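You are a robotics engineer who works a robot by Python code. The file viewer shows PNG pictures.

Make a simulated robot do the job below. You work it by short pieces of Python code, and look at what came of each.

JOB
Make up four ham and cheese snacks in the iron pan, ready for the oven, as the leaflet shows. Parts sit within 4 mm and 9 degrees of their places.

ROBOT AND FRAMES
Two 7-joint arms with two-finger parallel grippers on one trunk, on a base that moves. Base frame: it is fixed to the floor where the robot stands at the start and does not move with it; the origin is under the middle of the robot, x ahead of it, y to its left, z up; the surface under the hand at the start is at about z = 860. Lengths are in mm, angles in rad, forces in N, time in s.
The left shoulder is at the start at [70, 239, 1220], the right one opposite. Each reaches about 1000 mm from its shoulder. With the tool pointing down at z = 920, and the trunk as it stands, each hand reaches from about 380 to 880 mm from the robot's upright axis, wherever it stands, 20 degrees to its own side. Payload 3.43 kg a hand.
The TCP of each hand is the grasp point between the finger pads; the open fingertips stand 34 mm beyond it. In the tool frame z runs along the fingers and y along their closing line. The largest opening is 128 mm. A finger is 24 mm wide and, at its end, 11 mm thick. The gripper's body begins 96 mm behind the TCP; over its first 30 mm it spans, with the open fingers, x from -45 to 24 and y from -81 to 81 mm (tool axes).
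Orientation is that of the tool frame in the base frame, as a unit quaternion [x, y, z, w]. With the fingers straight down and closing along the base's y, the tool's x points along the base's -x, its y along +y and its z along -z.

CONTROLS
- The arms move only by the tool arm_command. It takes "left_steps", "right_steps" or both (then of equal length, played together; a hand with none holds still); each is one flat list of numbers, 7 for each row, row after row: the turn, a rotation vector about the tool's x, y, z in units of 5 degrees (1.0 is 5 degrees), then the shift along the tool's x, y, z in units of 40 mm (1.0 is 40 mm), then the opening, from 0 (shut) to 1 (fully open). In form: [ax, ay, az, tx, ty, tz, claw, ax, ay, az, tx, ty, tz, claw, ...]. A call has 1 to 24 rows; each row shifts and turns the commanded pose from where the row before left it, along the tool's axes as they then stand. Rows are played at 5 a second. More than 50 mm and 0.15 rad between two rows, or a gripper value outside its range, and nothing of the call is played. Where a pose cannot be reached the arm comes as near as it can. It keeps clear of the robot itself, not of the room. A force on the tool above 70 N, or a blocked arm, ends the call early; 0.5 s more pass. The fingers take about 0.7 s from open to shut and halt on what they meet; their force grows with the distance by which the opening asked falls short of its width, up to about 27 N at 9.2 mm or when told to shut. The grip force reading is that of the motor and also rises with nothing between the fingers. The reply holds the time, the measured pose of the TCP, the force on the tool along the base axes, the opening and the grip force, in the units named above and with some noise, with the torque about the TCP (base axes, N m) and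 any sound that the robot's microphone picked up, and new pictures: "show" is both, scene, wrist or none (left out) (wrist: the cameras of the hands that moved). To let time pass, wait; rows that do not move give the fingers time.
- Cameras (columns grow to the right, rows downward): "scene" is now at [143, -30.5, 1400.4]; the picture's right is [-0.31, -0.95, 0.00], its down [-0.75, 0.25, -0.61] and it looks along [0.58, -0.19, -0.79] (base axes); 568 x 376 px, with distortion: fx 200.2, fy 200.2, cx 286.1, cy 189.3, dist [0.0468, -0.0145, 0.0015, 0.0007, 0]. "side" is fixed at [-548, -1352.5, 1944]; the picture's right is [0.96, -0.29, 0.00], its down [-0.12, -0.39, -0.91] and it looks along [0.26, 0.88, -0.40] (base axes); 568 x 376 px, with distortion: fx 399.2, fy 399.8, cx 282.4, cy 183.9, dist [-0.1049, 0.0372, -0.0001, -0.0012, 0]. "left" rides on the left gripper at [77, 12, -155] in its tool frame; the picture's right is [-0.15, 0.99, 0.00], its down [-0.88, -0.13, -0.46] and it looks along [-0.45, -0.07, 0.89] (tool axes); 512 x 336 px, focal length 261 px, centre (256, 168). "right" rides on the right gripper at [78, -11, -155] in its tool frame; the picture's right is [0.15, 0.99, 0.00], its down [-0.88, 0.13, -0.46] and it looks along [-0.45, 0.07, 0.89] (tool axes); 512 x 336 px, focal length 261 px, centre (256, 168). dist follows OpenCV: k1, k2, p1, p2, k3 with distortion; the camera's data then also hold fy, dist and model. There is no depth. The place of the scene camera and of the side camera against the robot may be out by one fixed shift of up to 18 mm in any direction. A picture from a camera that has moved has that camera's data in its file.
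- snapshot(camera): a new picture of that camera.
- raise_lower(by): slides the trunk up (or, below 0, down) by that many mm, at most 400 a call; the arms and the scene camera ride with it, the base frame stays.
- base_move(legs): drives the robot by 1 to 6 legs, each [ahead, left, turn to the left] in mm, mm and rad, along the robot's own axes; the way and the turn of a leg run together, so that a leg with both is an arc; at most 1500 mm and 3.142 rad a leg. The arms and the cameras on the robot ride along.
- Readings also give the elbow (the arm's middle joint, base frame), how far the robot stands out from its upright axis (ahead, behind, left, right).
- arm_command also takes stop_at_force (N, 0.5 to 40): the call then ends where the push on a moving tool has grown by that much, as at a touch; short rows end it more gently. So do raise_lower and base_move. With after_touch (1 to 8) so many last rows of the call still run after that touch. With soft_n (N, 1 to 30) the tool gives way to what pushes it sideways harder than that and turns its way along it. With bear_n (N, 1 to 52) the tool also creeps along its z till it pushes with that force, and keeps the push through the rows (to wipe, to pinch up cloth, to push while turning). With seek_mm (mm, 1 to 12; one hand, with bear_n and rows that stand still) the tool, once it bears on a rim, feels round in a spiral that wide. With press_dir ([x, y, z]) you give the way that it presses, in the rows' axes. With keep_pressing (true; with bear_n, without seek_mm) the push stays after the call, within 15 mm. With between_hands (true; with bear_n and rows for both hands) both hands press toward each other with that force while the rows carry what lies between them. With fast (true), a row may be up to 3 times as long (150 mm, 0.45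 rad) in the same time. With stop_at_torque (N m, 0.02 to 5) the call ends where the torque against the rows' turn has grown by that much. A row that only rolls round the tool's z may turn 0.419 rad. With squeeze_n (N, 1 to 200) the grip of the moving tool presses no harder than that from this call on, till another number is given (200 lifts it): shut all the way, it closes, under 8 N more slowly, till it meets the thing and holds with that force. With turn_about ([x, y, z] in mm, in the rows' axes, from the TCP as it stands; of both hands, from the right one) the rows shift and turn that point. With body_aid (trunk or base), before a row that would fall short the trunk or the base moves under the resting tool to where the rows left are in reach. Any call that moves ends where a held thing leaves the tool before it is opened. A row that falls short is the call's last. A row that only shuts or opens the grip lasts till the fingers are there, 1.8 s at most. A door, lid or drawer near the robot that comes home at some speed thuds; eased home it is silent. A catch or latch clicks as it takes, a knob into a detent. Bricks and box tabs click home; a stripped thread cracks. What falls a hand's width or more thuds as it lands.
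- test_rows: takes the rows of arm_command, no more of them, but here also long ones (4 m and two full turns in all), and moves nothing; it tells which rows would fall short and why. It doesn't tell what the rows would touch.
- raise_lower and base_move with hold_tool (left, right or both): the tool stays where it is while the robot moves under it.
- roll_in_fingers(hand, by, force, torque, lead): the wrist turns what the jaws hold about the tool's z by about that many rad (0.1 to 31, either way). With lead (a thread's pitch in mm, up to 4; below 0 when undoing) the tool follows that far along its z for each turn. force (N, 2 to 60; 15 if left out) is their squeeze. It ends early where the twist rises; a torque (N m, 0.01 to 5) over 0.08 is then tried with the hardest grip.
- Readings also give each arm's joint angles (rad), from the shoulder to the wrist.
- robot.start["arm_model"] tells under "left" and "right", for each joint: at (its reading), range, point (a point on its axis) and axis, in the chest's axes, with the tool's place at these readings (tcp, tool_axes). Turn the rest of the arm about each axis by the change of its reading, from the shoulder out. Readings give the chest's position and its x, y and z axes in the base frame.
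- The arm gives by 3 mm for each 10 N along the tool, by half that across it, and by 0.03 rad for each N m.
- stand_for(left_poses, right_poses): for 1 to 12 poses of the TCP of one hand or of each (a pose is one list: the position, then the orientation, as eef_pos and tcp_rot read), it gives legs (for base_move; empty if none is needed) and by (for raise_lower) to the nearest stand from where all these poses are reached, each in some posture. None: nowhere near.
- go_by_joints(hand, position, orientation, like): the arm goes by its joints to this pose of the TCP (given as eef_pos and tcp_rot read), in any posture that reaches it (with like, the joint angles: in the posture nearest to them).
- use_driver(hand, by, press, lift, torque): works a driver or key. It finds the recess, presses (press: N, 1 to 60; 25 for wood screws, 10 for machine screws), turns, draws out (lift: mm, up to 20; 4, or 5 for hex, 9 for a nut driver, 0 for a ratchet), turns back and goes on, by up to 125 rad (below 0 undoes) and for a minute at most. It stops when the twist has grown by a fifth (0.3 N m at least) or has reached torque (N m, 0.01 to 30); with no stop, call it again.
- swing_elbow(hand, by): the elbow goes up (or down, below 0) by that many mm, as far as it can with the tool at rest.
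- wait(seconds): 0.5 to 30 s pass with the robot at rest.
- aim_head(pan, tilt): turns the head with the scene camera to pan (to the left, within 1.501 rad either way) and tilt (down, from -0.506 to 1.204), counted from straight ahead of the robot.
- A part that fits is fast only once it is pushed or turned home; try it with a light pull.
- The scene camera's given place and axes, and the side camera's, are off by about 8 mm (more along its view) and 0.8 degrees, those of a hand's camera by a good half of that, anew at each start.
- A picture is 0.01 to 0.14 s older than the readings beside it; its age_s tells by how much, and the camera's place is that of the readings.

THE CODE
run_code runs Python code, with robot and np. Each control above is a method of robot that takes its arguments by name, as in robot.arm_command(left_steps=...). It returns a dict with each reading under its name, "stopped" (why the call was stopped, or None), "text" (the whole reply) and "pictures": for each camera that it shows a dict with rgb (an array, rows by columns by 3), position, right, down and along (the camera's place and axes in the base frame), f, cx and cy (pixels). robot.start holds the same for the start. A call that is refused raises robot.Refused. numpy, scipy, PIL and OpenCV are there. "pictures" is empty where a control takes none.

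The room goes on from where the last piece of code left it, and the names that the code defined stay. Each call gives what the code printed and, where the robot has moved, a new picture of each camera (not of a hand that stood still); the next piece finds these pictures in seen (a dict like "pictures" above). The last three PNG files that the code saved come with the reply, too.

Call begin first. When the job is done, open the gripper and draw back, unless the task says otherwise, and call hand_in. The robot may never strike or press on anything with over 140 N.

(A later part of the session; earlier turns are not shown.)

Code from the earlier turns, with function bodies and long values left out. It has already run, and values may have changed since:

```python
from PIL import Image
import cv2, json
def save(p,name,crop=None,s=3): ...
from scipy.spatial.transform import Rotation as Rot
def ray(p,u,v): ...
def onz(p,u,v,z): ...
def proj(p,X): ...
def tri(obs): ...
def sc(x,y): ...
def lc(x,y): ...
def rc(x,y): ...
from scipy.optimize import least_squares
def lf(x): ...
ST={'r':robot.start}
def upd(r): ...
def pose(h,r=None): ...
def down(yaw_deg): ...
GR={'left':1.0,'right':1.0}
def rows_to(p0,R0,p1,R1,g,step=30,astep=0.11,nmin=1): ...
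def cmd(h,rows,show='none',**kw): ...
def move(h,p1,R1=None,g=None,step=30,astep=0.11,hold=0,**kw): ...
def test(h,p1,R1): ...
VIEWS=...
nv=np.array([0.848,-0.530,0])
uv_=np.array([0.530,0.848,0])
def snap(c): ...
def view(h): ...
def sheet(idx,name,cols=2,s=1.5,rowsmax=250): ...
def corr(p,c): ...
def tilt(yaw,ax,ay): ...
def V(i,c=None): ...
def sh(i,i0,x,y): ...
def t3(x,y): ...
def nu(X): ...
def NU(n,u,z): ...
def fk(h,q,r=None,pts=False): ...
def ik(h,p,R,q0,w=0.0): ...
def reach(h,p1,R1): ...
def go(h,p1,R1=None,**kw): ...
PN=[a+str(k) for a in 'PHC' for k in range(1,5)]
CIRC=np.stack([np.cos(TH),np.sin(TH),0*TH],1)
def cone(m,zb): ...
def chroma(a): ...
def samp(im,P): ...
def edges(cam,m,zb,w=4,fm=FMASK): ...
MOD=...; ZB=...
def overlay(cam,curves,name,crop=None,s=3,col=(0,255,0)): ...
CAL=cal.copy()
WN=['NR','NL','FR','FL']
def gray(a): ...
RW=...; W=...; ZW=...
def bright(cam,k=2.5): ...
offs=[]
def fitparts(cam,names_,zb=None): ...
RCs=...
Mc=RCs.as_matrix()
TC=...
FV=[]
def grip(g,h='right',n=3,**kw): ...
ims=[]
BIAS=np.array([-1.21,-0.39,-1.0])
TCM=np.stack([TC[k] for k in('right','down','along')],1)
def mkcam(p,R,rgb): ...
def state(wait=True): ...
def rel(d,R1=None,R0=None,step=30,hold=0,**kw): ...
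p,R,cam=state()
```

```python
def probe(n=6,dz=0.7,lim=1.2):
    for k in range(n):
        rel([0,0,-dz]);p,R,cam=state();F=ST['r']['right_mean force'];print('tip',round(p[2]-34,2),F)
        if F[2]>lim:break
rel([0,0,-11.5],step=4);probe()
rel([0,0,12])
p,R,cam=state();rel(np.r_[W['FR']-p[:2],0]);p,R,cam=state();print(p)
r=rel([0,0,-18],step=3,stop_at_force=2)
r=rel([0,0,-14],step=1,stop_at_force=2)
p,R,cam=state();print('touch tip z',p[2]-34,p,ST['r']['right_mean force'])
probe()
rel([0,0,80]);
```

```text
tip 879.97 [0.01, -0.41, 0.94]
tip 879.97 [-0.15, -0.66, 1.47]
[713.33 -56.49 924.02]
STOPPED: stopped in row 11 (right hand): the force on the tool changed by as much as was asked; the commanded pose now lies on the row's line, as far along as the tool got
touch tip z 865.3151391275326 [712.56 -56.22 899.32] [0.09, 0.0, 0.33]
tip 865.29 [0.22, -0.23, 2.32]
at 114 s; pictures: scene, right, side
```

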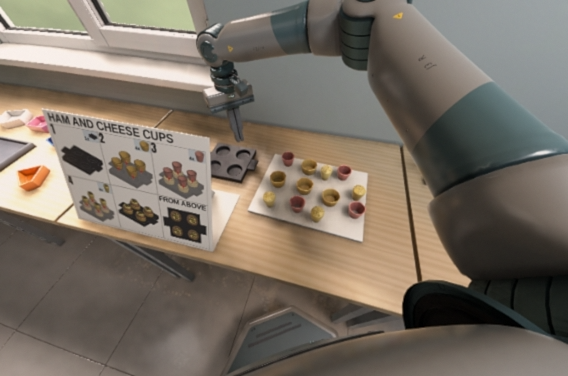

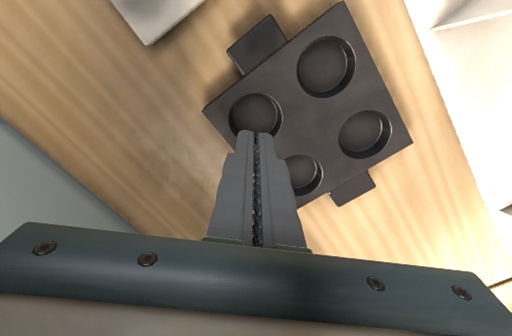

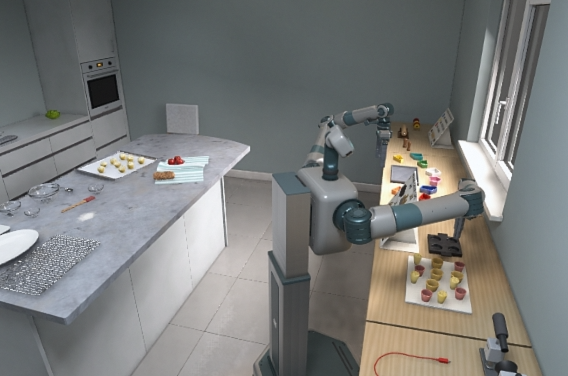

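```python
go('right',[600,-200,1000],down(0))
go('right',[463,-320,975],down(0))
p,R,cam=state();rel(np.array([463,-320,870+34+12])-p,down(0),R,step=15,stop_at_force=3)
p,R,cam=state();print(p)
r=rel([0,0,-18],step=1,stop_at_force=2)
p,R,cam=state();print('touch tip z',p[2]-34,p,ST['r']['right_mean force'])
probe()
overlay(cam,[cone(MOD[n],ZB)[::2] for n in PN],'a.png',(0,0,512,250),3)
rel([0,0,85]);
```

```text
right at [ 599.2 -200.3  998.8] err [-0.8 -0.3 -1.2] aerr [ 0.34 -0.23  0.34] F [0.3, 0.1, -0.2] open 2.5
right at [ 462.4 -320.5  974.8] err [-0.6 -0.5 -0.2] aerr [-0.11 -0.11 -0.11] F [0.0, -0.2, 0.0] open 2.5
[ 462.31 -319.45  917.47]
STOPPED: stopped in row 15 (right hand): the force on the tool changed by as much as was asked; the commanded pose now lies on the row's line, as far along as the tool got
touch tip z 871.73905538652 [ 462.64 -318.31  905.74] [-0.44, 0.23, 0.0]
tip 871.56 [0.78, 0.41, 1.39]
at 128 s; pictures: scene, right, side, a.png
```

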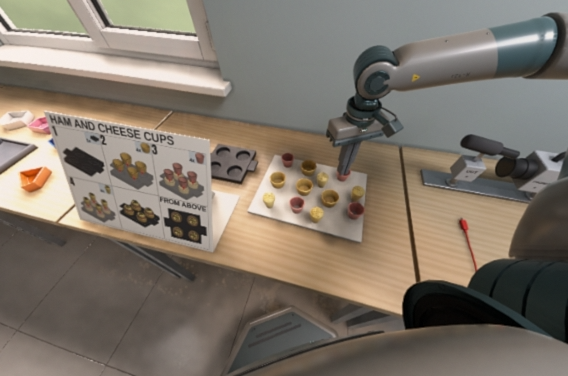

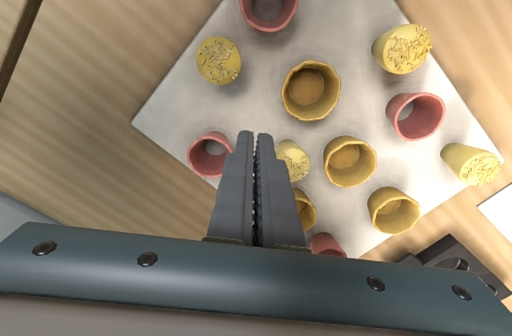

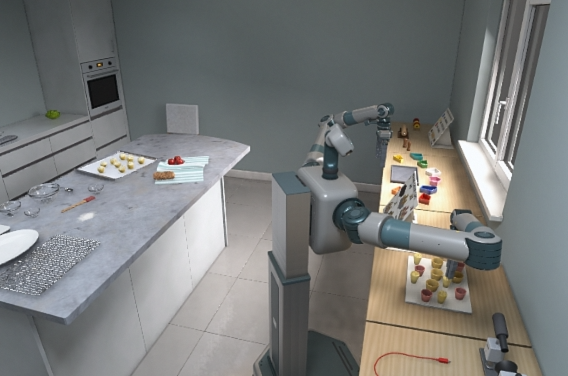

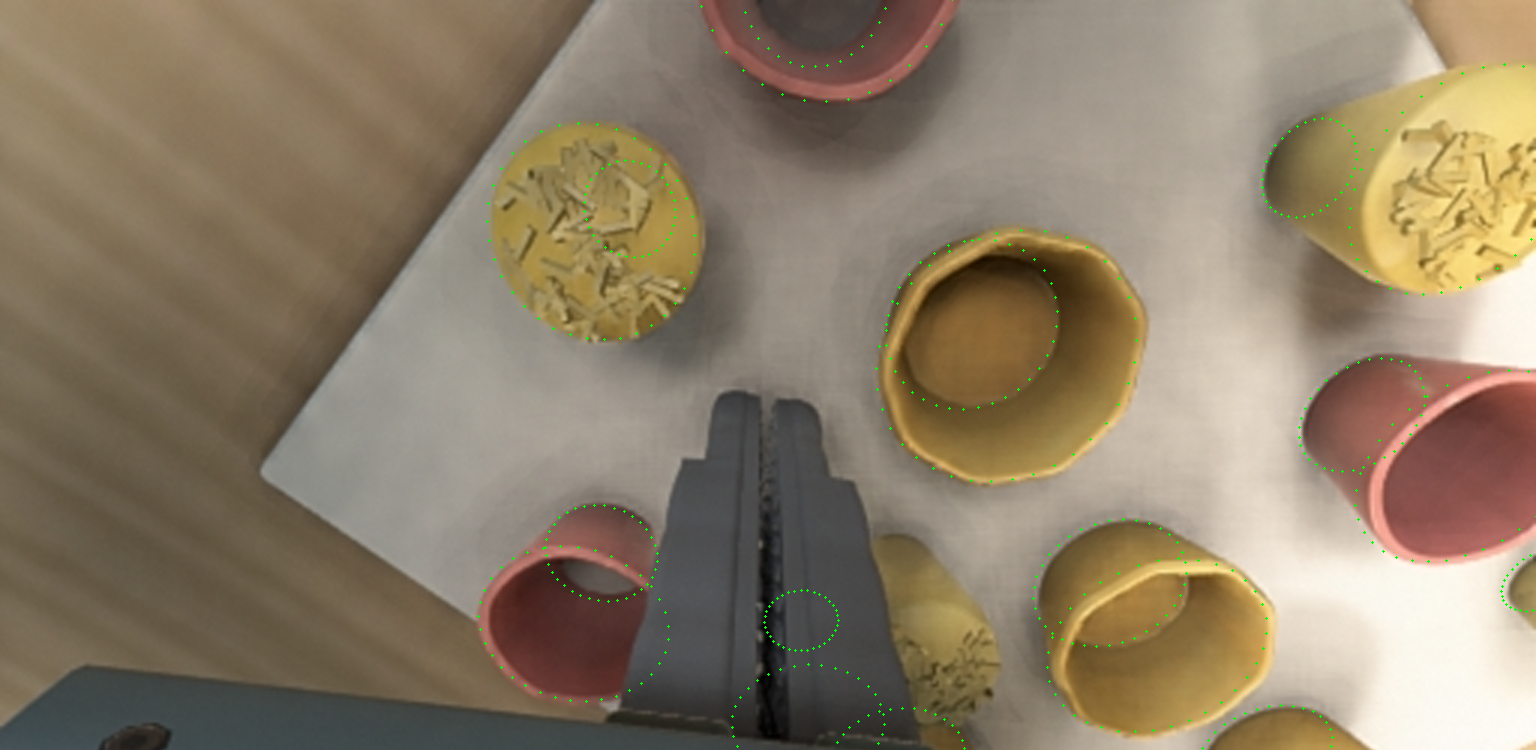

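```python
TIP=36.2;ZF=863.0;ZT=1010
def fmask(op,held=None):
    m=np.zeros((336,512),np.uint8)
    cv2.fillPoly(m,[np.array([(0,215),(512,265),(512,336),(0,336)])],1)
    for s in(-1,1):
        pts=np.array([[x,s*(op/2+y),z] for x in(-13.5,13.5) for y,z in((-1,36),(12.5,36),(13,18),(18,16),(22,-60),(-1,-60))])
        cv2.fillConvexPoly(m,cv2.convexHull(np.round(proj(TC,pts)).astype(np.int32)),1)
    if held is not None: cv2.fillConvexPoly(m,cv2.convexHull(np.round(proj(TC,held)).astype(np.int32)),1)
    return cv2.dilate(m,np.ones((3,3),np.uint8))
ONB=set(PN)
def clearance(n,yaw,op):
    R=down(yaw);c=MOD[n][:2];best=99
    pts=np.array([[x,s*(op/2+y),0] for s in(-1,1) for x in(-12,0,12) for y in(0,9,18)]);Pw=R.apply(pts)[:,:2]+c
    for m in ONB-{n}: best=min(best,np.linalg.norm(Pw-MOD[m][:2],axis=1).min()-MOD[m][3])
    return best
def bestyaw(n,op):
    ys=np.arange(-70,31,5);cl=np.array([clearance(n,y,op) for y in ys]);k=np.argmax(np.minimum(cl,18)-0.03*np.abs(ys-5));return ys[k],cl[k]
def locate(cam,n,op):
    m=MOD[n].copy();fm=fmask(op)
    for it in range(3):
        e=edges(cam,m,ZB,w=4.5,fm=fm)
        if len(e)<12: print('few edges',len(e));return m[:2]
        r=least_squares(lambda x:np.r_[(proj(cam,cone(np.r_[x,m[2:]],ZB))@e[:,:2].T).max(0)-e[:,2],(x-MOD[n][:2])*0.5],m[:2],loss='soft_l1',f_scale=.7);m[:2]=r.x
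    print(n,'seen at',m[:2],'vs model',m[:2]-MOD[n][:2],'edges',len(e),'rms',r.fun.std().round(2))
    return m[:2]
HT=dict(P=30.0,H=34.2,C=42.5);DEP=dict(P=11,H=6.0,C=7.0);OPEN=dict(P=64,H=56,C=48)
def approach(n):
    k=n[0];op=OPEN[k];yaw,cl=bestyaw(n,op);print(n,'yaw',yaw,'clearance',round(cl,1))
    m=MOD[n];top=ZB+HT[k]
    go('right',[m[0],m[1],ZT],down(yaw),g=op/128,step=35)
    p,R,cam=state();rel(np.r_[m[:2],top+TIP+14]-p,down(yaw),R,step=20)
    for it in range(3):
        p,R,cam=state();xy=locate(cam,n,op);d=xy-(p+R.apply([0,0,TIP]))[:2];print(' off',d)
        if np.abs(d).max()<0.7 or it==2:break
        rel(np.r_[d,0],down(yaw),R)
    r=rel(np.r_[d,top-DEP[k]+TIP-p[2]],down(yaw),R,step=4,stop_at_force=2.5)
    p,R,cam=state();xy=locate(cam,n,op);t=p+R.apply([0,0,TIP]);print('down: off',xy-t[:2],'depth',round(top-t[2],1),'tilt',np.degrees(R.apply([0,0,1])[:2]),ST['r']['right_mean force'])
    overlay(cam,[cone(np.r_[xy,m[2:]],ZB)[::2]],'a.png',(166,70,346,210),6)
    return p,R,cam,r['stopped']
p,R,cam,st=approach('P1')
```

```text
P1 yaw 5 clearance 24.7
right at [ 544.8 -143.2 1010.9] err [-2.41 -0.65  0.9 ] aerr [-0.01  0.23 -0.07] F [-1.2, 0.5, 0.2] open 63.9
P1 seen at [ 547.8  -142.24] vs model [0.59 0.31] edges 34 rms 0.36
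 off [-0.21 -0.22]
P1 seen at [ 548.14 -142.66] vs model [ 0.93 -0.11] edges 22 rms 0.35
down: off [-0.21  0.21] depth 11.9 tilt [-0.15  0.1 ] [-0.11, -0.34, -0.08]
at 134 s; pictures: scene, right, side, a.png
```

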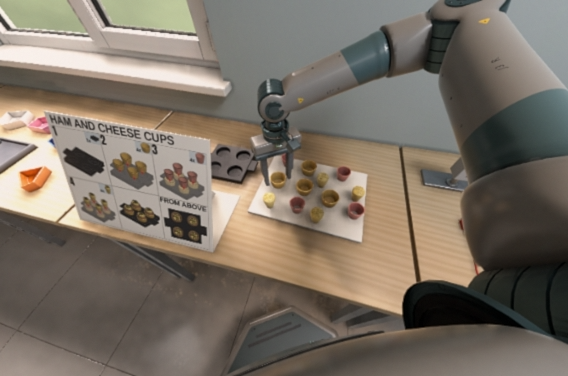

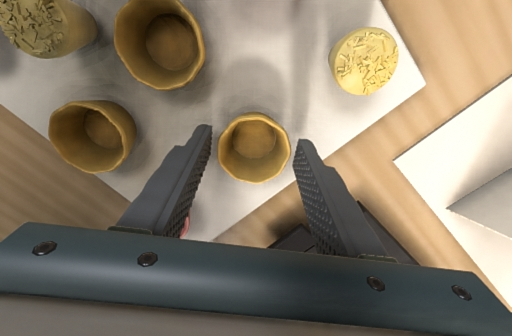

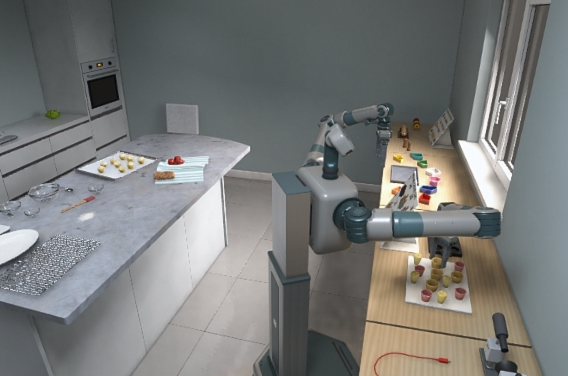

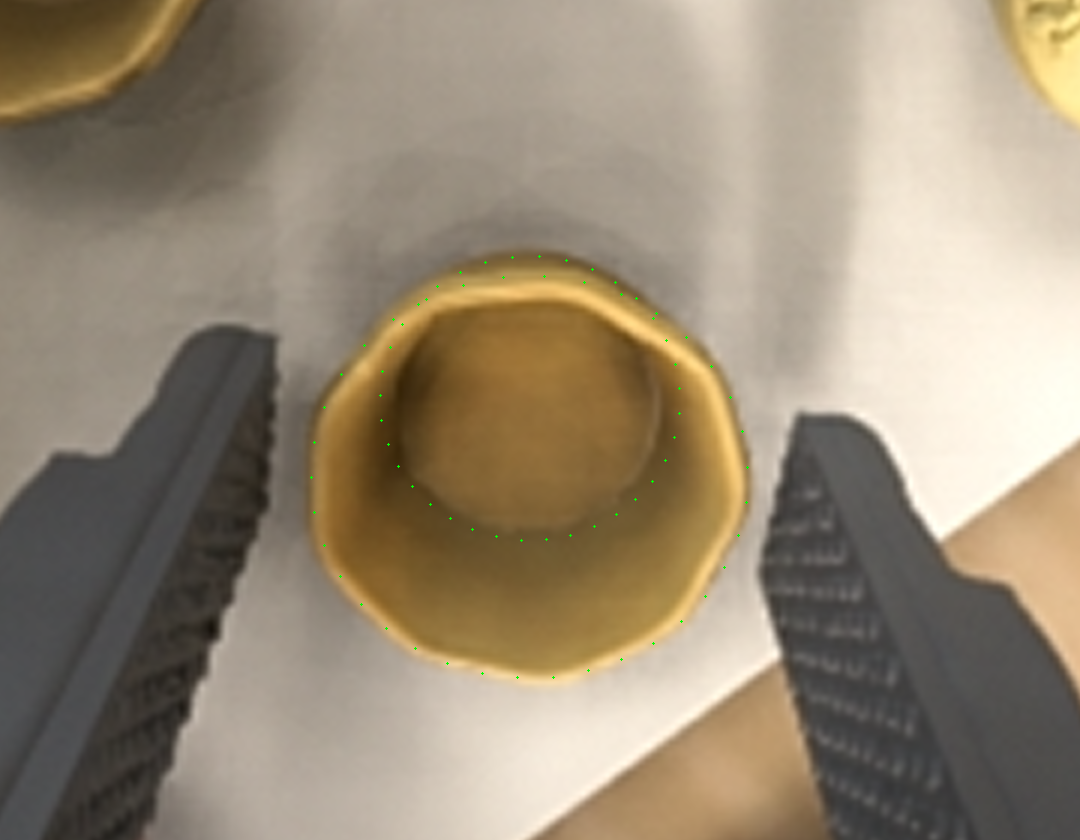

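```python
zpick=p[2]
def crop(cam,c=(176,80,336,210),s=5): return overlay(cam,[],None,c,s)
i1=crop(cam)
r=grip(0.0,n=3,squeeze_n=3);print(r['text'][:0])
p,R,cam=state();i2=crop(cam);print(ST['r']['right_opening'],ST['r']['right_gripper_force'],ST['r']['right_mean force'],p)
rel([0,0,12],step=3)
p,R,cam=state();i3=crop(cam);print(ST['r']['right_opening'],ST['r']['right_gripper_force'],ST['r']['right_mean force'],p)
Image.fromarray(np.hstack([i2,i3])).save('a.png')
```

```text
opening 48.2 gf 4.1 F [1.0, -0.2, 1.8]

48.2 2.3 [0.94, -0.07, 1.93] [ 548.2  -142.94  924.52]
48.2 2.2 [-0.15, 0.25, -0.14] [ 546.6  -142.03  936.74]
at 139 s; pictures: scene, right, side, a.png
```

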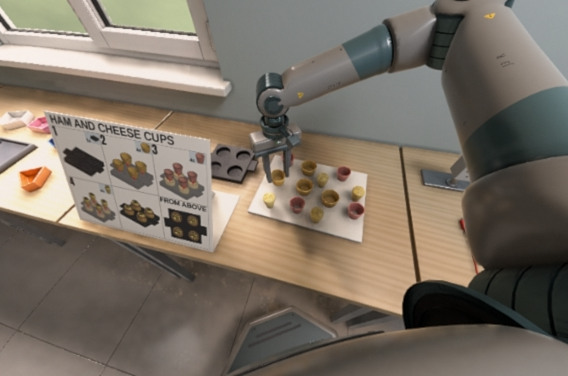

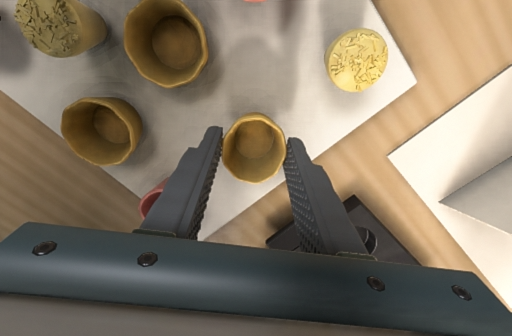

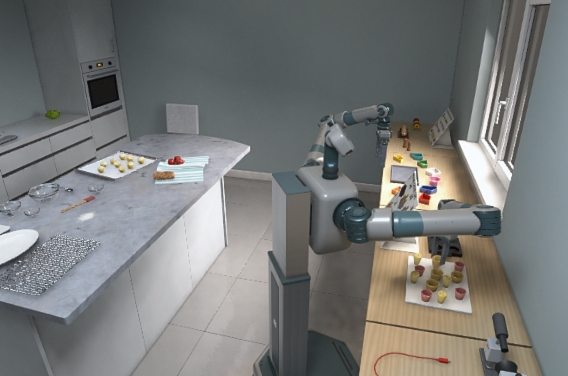

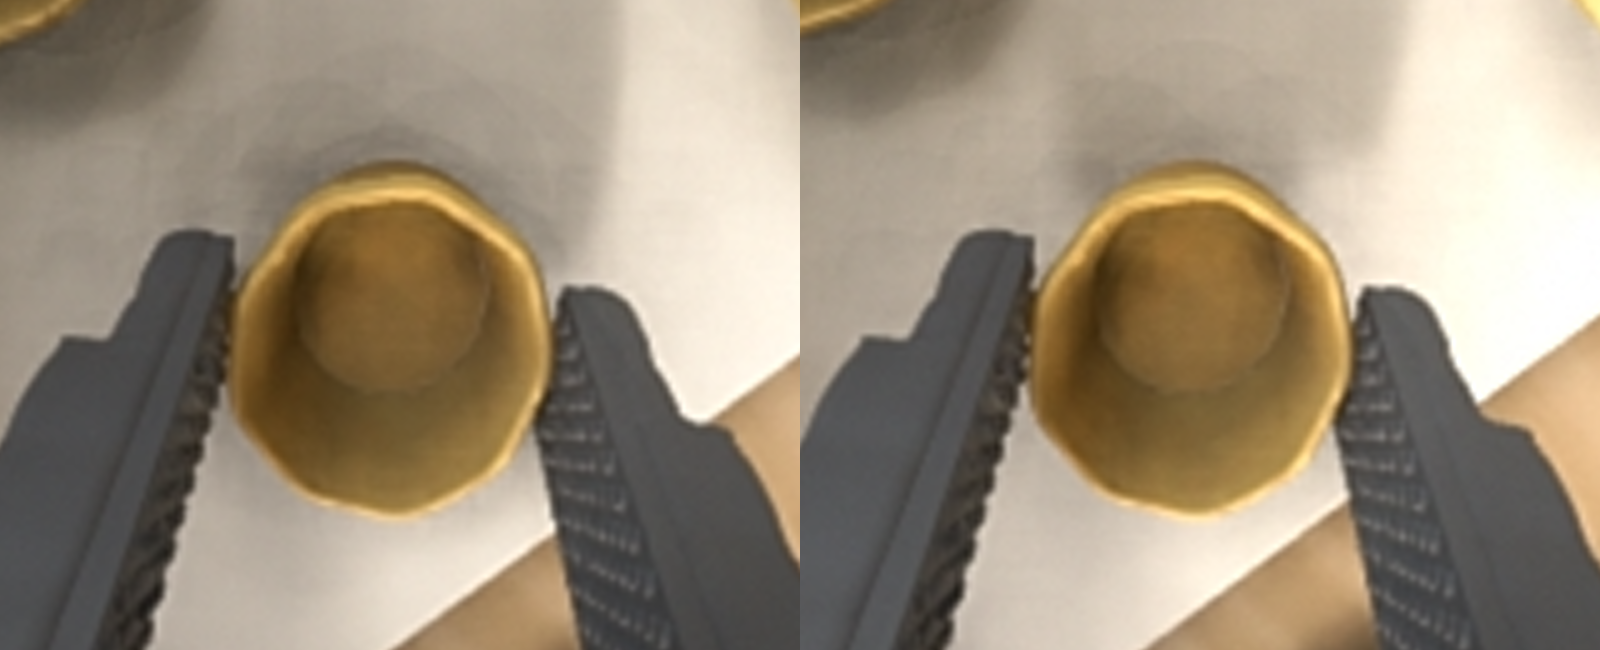

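```python
HELD={}
def heldfit(n,cam,zp):
    k=n[0];zb=zp-ZB;m=np.r_[0,0,zb-(MOD[n][2]-ZB),MOD[n][3:]];c=dict(TC);c['rgb']=cam['rgb'];fm=fmask(ST['r']['right_opening']+3)
    for it in range(3):
        e=edges(c,m,zb,w=4,fm=fm)
        if len(e)<8: print('few edges',len(e));break
        r=least_squares(lambda x:np.r_[(proj(c,cone(np.r_[x,m[2:]],zb))@e[:,:2].T).max(0)-e[:,2],x*[0.3,1.5]],m[:2],loss='soft_l1',f_scale=.7);m[:2]=r.x
    print('held',n,'at',m[:3],'bottom',round(zb,1),'edges',len(e),'rms',r.fun.std().round(2))
    HELD.update(n=n,m=m,zb=zb)
def wellshift(cam,op,wells,held=None,extra=[]):
    fm=fmask(op,held)
    for pts in extra: cv2.fillConvexPoly(fm,cv2.convexHull(np.round(proj(cam,pts)).astype(np.int32)),1)
    fm=cv2.dilate(fm,np.ones((3,3),np.uint8)).astype(float);g=gray(cam);sft=np.zeros(2)
    for it in range(2):
        Xs=[];Cs=[]
        for n in wells:
            c=np.r_[W[n]+sft,ZW]
            for d in CIRC:
                s=np.arange(-2.5,2.51,.1);P=proj(cam,c+(RW+s)[:,None]*d)
                if P.min()<1 or samp(fm,P).max()>0:continue
                v=samp(g,P);gr=np.gradient(v);k=np.argmax(gr)
                if 2<k<len(s)-3 and gr[k]>0.4:Xs.append((c+(RW+s[k])*d)[:2]);Cs.append(W[n])
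        if len(Xs)<15: print('few well edges');return np.zeros(2)
        D=np.array(Xs)-np.array(Cs)
        r=least_squares(lambda x:np.r_[np.linalg.norm(D-x,axis=1)-RW,x*0.5],sft,loss='soft_l1',f_scale=.4);sft=r.x
    print(' wells shift',sft,len(Xs),r.fun.std().round(2));return sft
heldfit('P1',cam,zpick)
def carry(xy,yaw=13):
    p,R=pose('right');go('right',[p[0],p[1],ZT],R,step=15)
    p,R=pose('right')
    if p@nv<560: go('right',NU(590,min(max(p@uv_,150),230),ZT),down(yaw),step=22)
    go('right',[xy[0],xy[1],ZT],down(yaw),step=22)
carry(W['FL'])
p,R,cam=state();print(ST['r']['right_opening'],ST['r']['right_joint angles'])
def bottom(p,R): return p+R.apply(np.r_[HELD['m'][:2],HELD['zb']])
rel(np.r_[W['FL'],ZW+8]-bottom(p,R),down(13),R,step=12,stop_at_force=3)
p,R,cam=state();hp=cone(HELD['m'],HELD['zb'])
s=wellshift(cam,48,WN,hp);print('off',W['FL']+s-bottom(p,R)[:2],bottom(p,R))
overlay(bright(cam,1.7),[np.r_[W[n]+s,ZW]+RW*CIRC[::2] for n in WN]+[p+R.apply(hp[::2])],'a.png',(110,0,400,220),5);
```

```text
held P1 at [ 0.72 -0.17 24.39] bottom 54.3 edges 13 rms 0.97
right at [ 549.  -143.2 1009.2] err [ 1.1 -1.5 -0.8] aerr [0. 0. 0.] F [-1.2, -0.7, -0.1] open 48.2
right at [ 589.8 -169.2 1009.7] err [-0.37 -0.27 -0.3 ] aerr [ 0.24 -0.09 -0.03] F [0.3, 0.5, 0.0] open 48.2
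right at [ 754.7   13.9 1010.2] err [0.01 1.85 0.2 ] aerr [ 0.03 -0.23  0.1 ] F [0.3, 0.8, -0.7] open 48.2
48.2 [1.709, 0.009, -1.833, 0.86, -1.304, 1.461, -2.55]
 wells shift [-0.42 -0.2 ] 186 0.44
off [-0.02  0.88] [754.28  10.97 886.33]
at 149 s; pictures: scene, right, side, a.png
```

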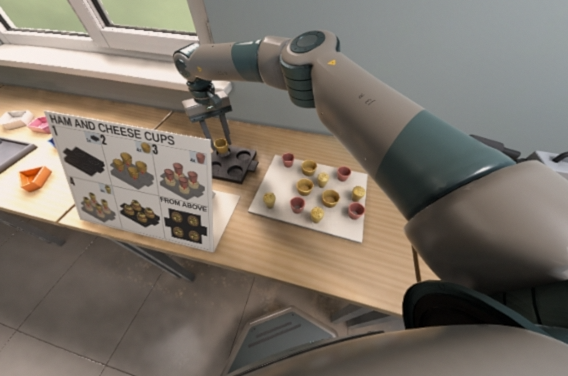

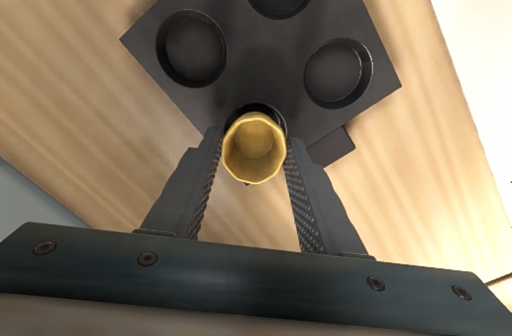

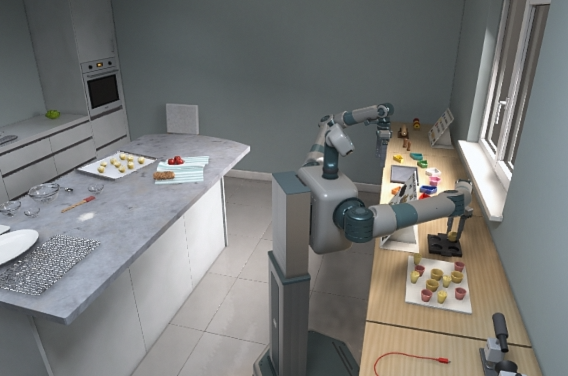

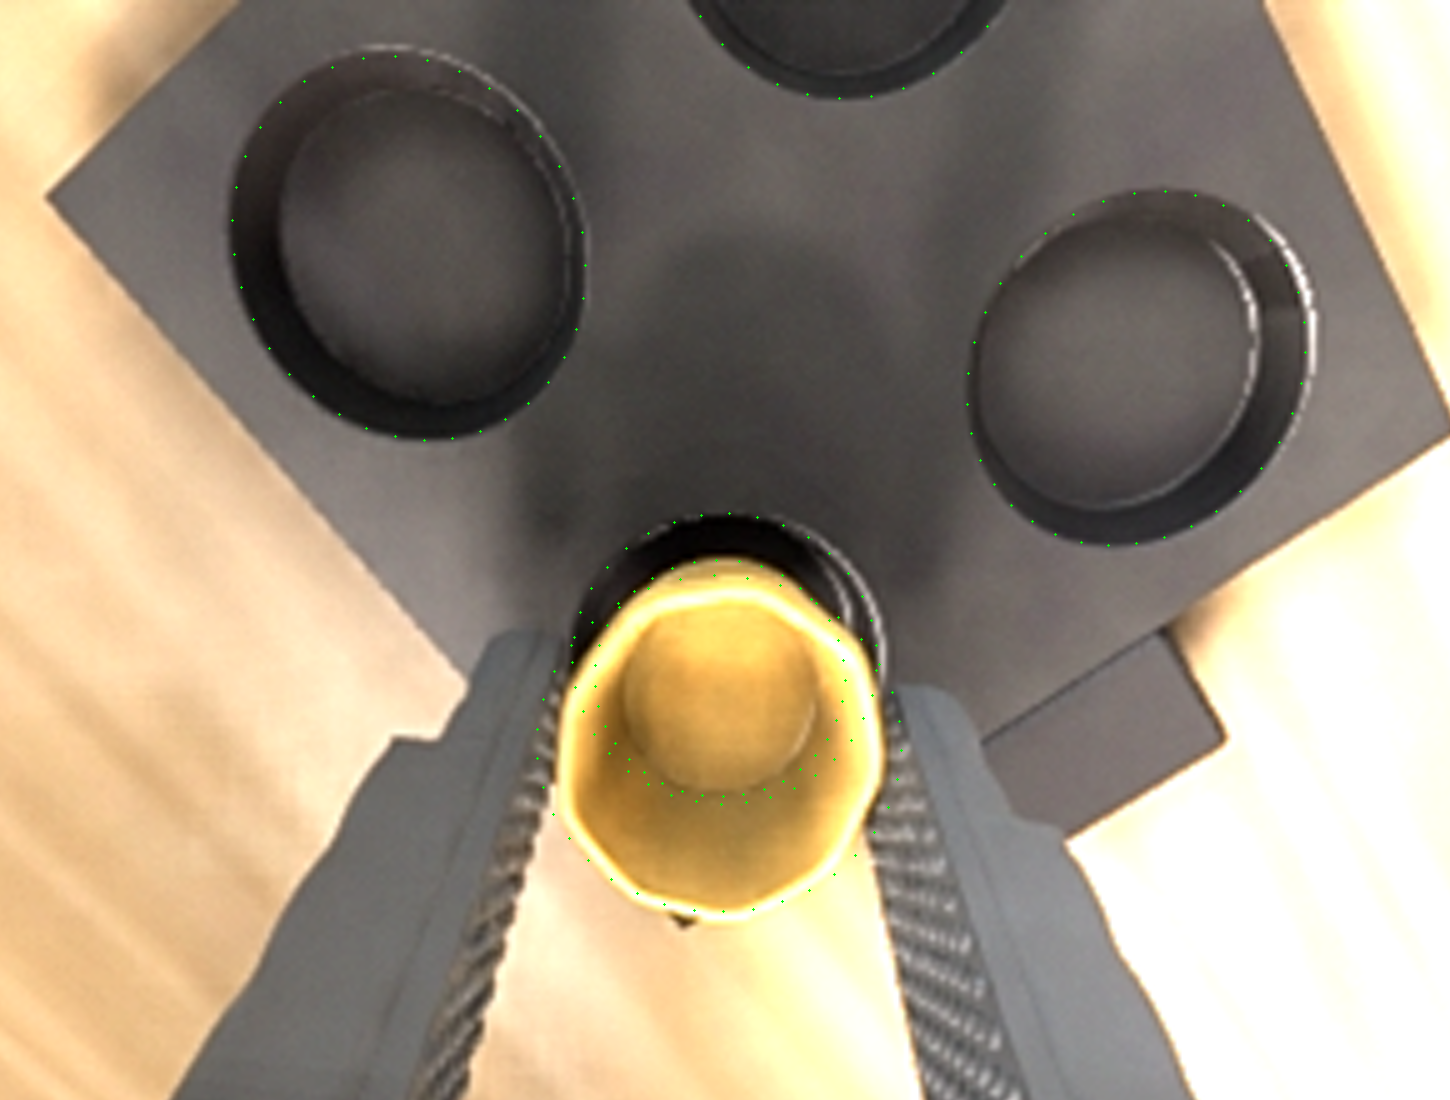

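```python
b=bottom(p,R);rel(np.r_[W['FL']+s-b[:2],ZF+4-b[2]],down(13),R,step=3,stop_at_force=1.5)
p,R,cam=state();s=wellshift(cam,48,WN,hp);b=bottom(p,R);d=W['FL']+s-b[:2];print('off',d,b,ST['r']['right_mean force'])
i1=crop(cam)
if np.abs(d).max()>0.6: rel(np.r_[d,0],down(13),R)
r=rel([0,0,-(b[2]-ZF)-1.5],step=0.7,stop_at_force=1.2)
p,R,cam=state();s=wellshift(cam,48,WN,hp);b=bottom(p,R);d=W['FL']+s-b[:2];print('off',d,b,ST['r']['right_mean force'],ST['r']['right_opening'])
Image.fromarray(np.hstack([i1,crop(cam)])).save('a.png')
```

```text
wells shift [-0.37  0.49] 160 0.43
off [ 0.15 -0.02] [754.17  12.56 865.16] [0.26, -0.22, -0.17]
STOPPED: stopped in row 6 (right hand): the force on the tool changed by as much as was asked; the commanded pose now lies on the row's line, as far along as the tool got
 wells shift [-1.57 -0.5 ] 160 0.38
off [0.54 0.45] [752.58  11.1  863.42] [-0.32, -0.48, 0.5] 47.9
at 154 s; pictures: scene, right, side, a.png
```

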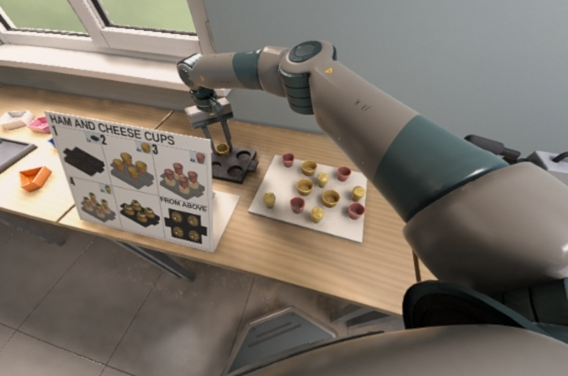

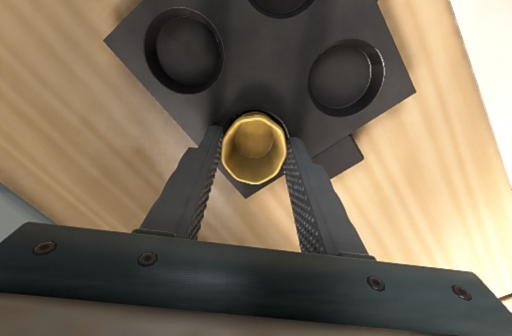

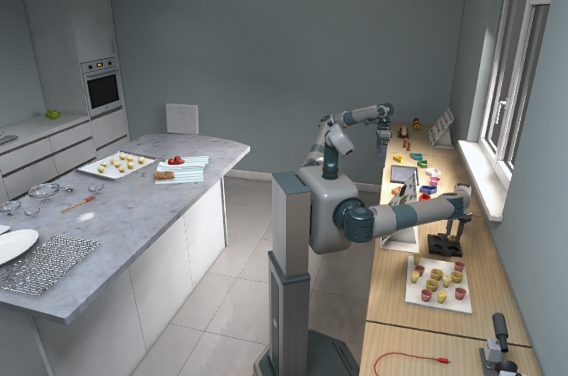

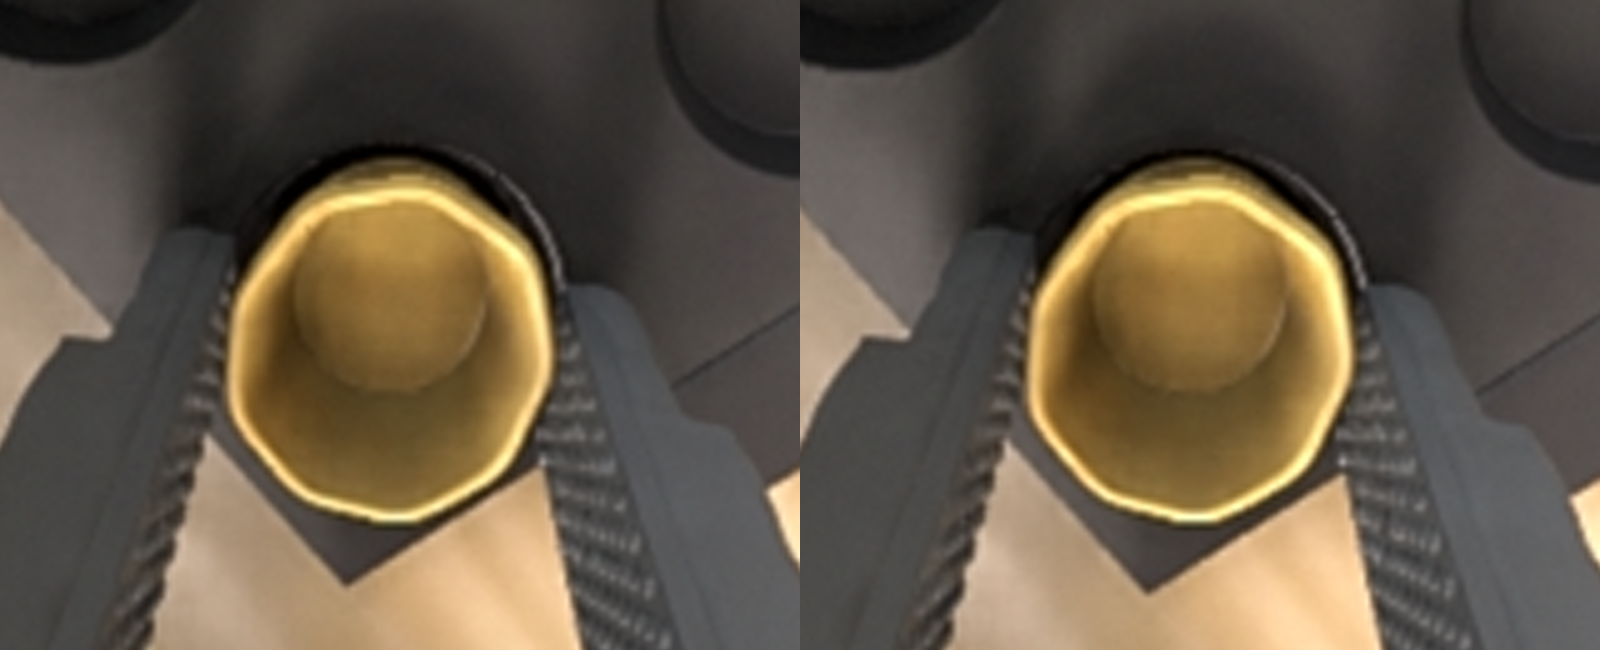

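```python
grip(62/128,n=3)
p,R,cam=state();i1=crop(cam)
rel([0,0,30],step=6)
p,R,cam=state();s=wellshift(cam,62,['NR','NL','FR'])
ONB.discard('P1')
i2=overlay(cam,[cone(np.r_[W['FL']+s,ZF+30,26.5,20.9],ZF)[::3]],None,(176,50,336,180),5)
Image.fromarray(np.hstack([i1,i2])).save('a.png')
```

```text
opening 61.9 gf 0.0 F [-0.1, 0.3, -0.4]
 wells shift [-0.39 -0.06] 162 0.36
at 157 s; pictures: scene, right, side, a.png
```

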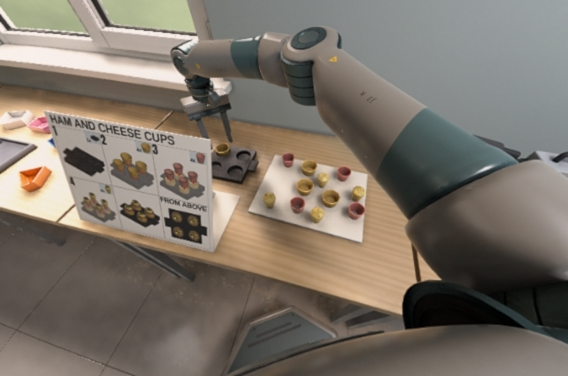

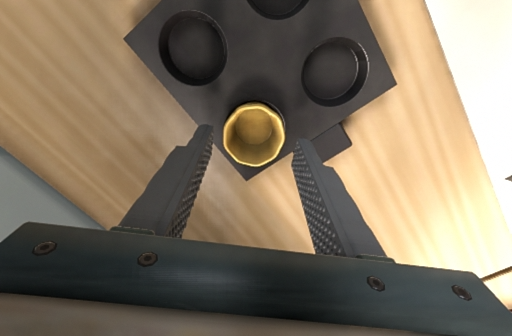

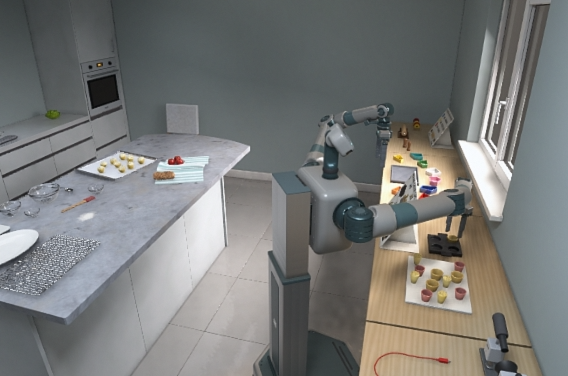

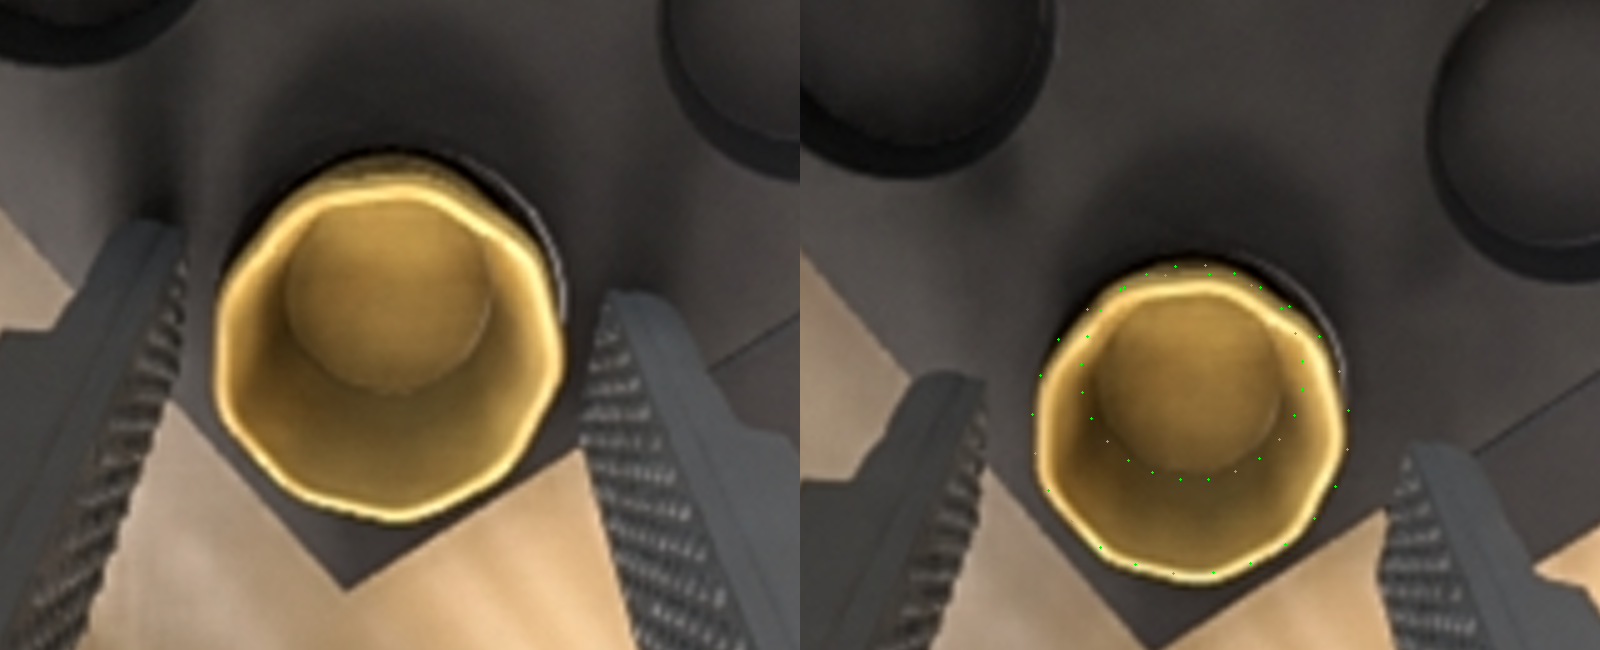

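```python
def leave(n):
    p,R=pose('right');go('right',[p[0],p[1],ZT],R,step=25)
    if MOD[n]@np.r_[nv[:2],0,0,0]<560: go('right',NU(590,200,ZT),down(10),step=35)
def grasp(n,p,cam,mm,sq=1.5):
    zp=p[2];i1=crop(cam)
    grip(mm/128,n=4,squeeze_n=sq)
    p,R,cam=state();print('closed',ST['r']['right_opening'],ST['r']['right_gripper_force'],ST['r']['right_mean force']);zp=(zp+p[2])/2;i2=crop(cam)
    rel([0,0,12],step=3)
    p,R,cam=state();print('lifted',ST['r']['right_opening'],ST['r']['right_gripper_force'],ST['r']['right_mean force'])
    heldfit(n,cam,zp)
    c=dict(TC);c['rgb']=cam['rgb']
    Image.fromarray(np.hstack([i1[:,80:-80],i2[:,80:-80],overlay(c,[cone(HELD['m'],HELD['zb'])[::3]],None,(176,80,336,210),5)[:,80:-80]])).save('a.png')
leave('P4')
p,R,cam,st=approach('P4')
if not st: grasp('P4',p,cam,49.5)
```

```text
right at [ 755.7   13.1 1011. ] err [0.2 0.3 1. ] aerr [ 0.01 -0.11  0.  ] F [-0.2, 0.7, 0.2] open 61.9
P4 yaw 5 clearance 21.3
right at [ 567.6 -260.4 1009.7] err [ 1.59 -1.81 -0.3 ] aerr [0.09 0.46 0.39] F [0.6, 0.5, 1.3] open 64.6
P4 seen at [ 567.32 -259.56] vs model [ 1.31 -0.98] edges 23 rms 0.42
 off [-0.19 -0.51]
P4 seen at [ 566.78 -259.51] vs model [ 0.77 -0.93] edges 16 rms 0.42
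down: off [0.01 0.66] depth 11.5 tilt [ 0.04 -0.23] [-0.16, -0.2, 0.21]
STOPPED: stopped in row 4 (right hand): the held thing left the tool; the commanded pose is now the measured one
opening 56.0 gf 0.1 F [0.4, -0.9, -0.3]
closed 51.0 7.3 [-0.06, -0.31, 0.07]
STOPPED: stopped in row 4 (right hand): the held thing left the tool; the commanded pose is now the measured one
lifted 51.0 5.9 [0.27, 0.06, 0.3]
held P4 at [ 2.21  1.08 24.31] bottom 54.8 edges 10 rms 0.58
at 171 s; pictures: scene, right, side, a.png
```

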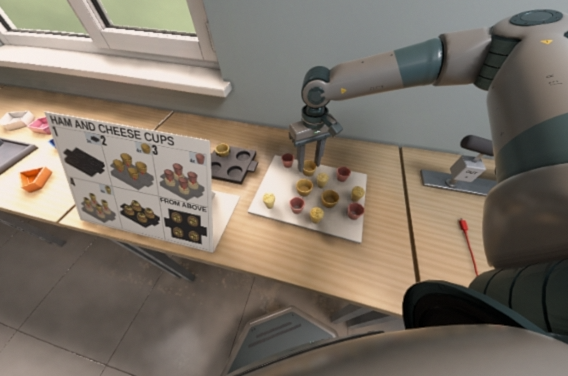

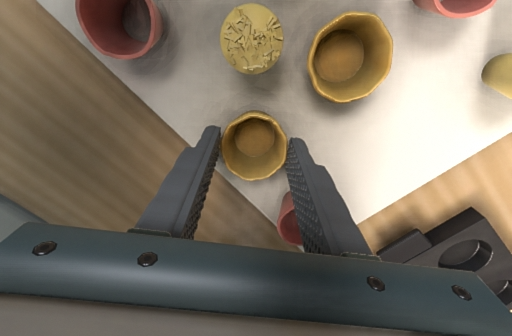

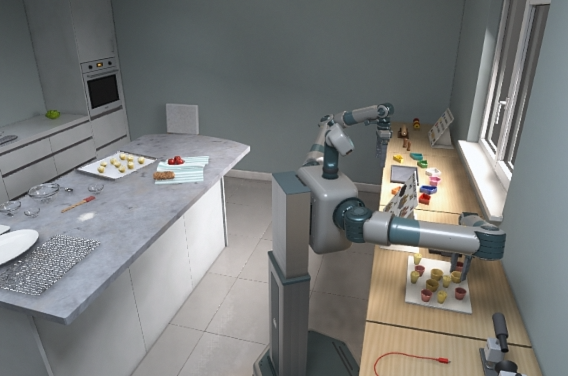

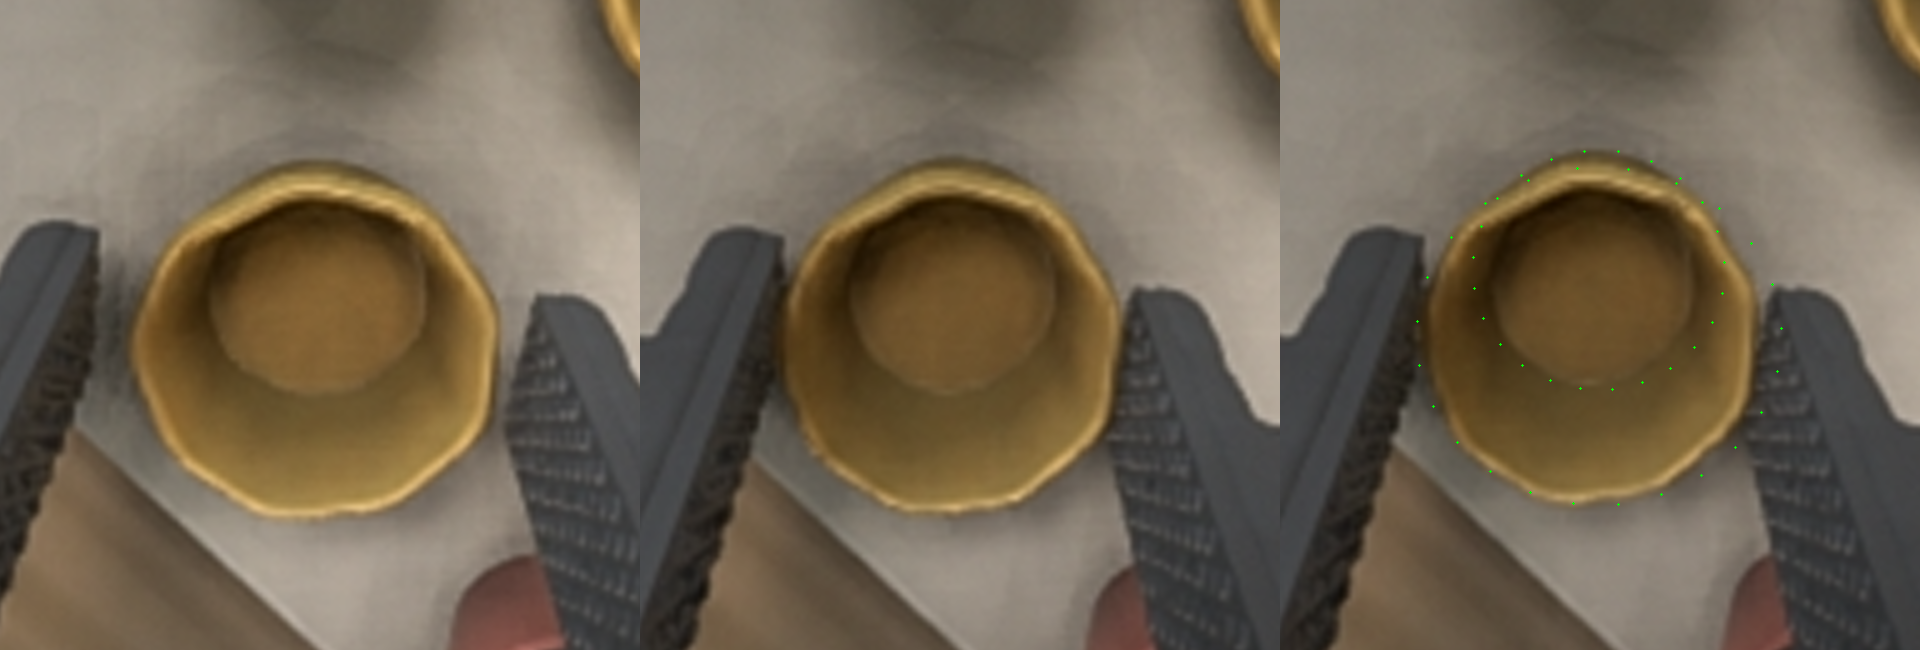

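```python
for k in range(2):
    p,R,cam=state();print(p,ST['r']['right_opening'],ST['r']['right_gripper_force'],ST['r']['right_mean force'])
print(ST['r']['text'])
overlay(cam,[cone(MOD[n],ZB)[::3] for n in ONB],'a.png',(150,0,400,210),5);
```

```text
[ 566.6  -259.05  929.26] 49.5 0.9 [-0.2, -0.12, -0.34]
[ 566.55 -259.05  929.21] 49.5 1.4 [0.18, -0.17, -0.12]
time: 172.4
left_eef_pos: [480.9, 330.8, 1249.4]
left_tcp_rot: [0.173, 0.985, -0.002, -0.001]
left_contact_force: [-0.9, 0.2, 0.1]
left_mean force: [-0.15, -0.25, 0.08]
left_ft_torque: [0.03, 0.01, -0.01]
left_opening: 128.1
left_gripper_force: 0.1
left_joint angles: [2.089, 1.004, -1.497, 1.944, 2.039, -1.923, 0.689]
left_elbow: [294.8, 583.3, 1356.0]
right_eef_pos: [567.1, -259.1, 930.1]
right_tcp_rot: [-0.043, 0.999, -0.006, -0.001]
right_contact_force: [-0.7, 0.5, 0.5]
right_mean force: [0.18, -0.17, -0.12]
right_ft_torque: [-0.01, -0.01, 0.0]
right_opening: 49.5
right_gripper_force: 1.4
right_joint angles: [1.719, 0.806, -1.943, 1.92, -1.571, 1.299, -2.135]
right_elbow: [384.7, -529.0, 1263.3]
trunk travel left (down, up): [-707.0, 233.0]
robot x, y, heading: [1.6, -1.8, -0.006]
stands out: [621.0, 299.0, 658.0, 608.0]
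chest position: [5.3, 0.1, 1224.9]
chest axes: [[1.0, 0.0, -0.0038], [0.0, 1.0, -0.0003], [0.0038, 0.0003, 1.0]]
head pan, tilt: [-0.316, 0.908]
at 172 s; pictures: scene, side, a.png
```

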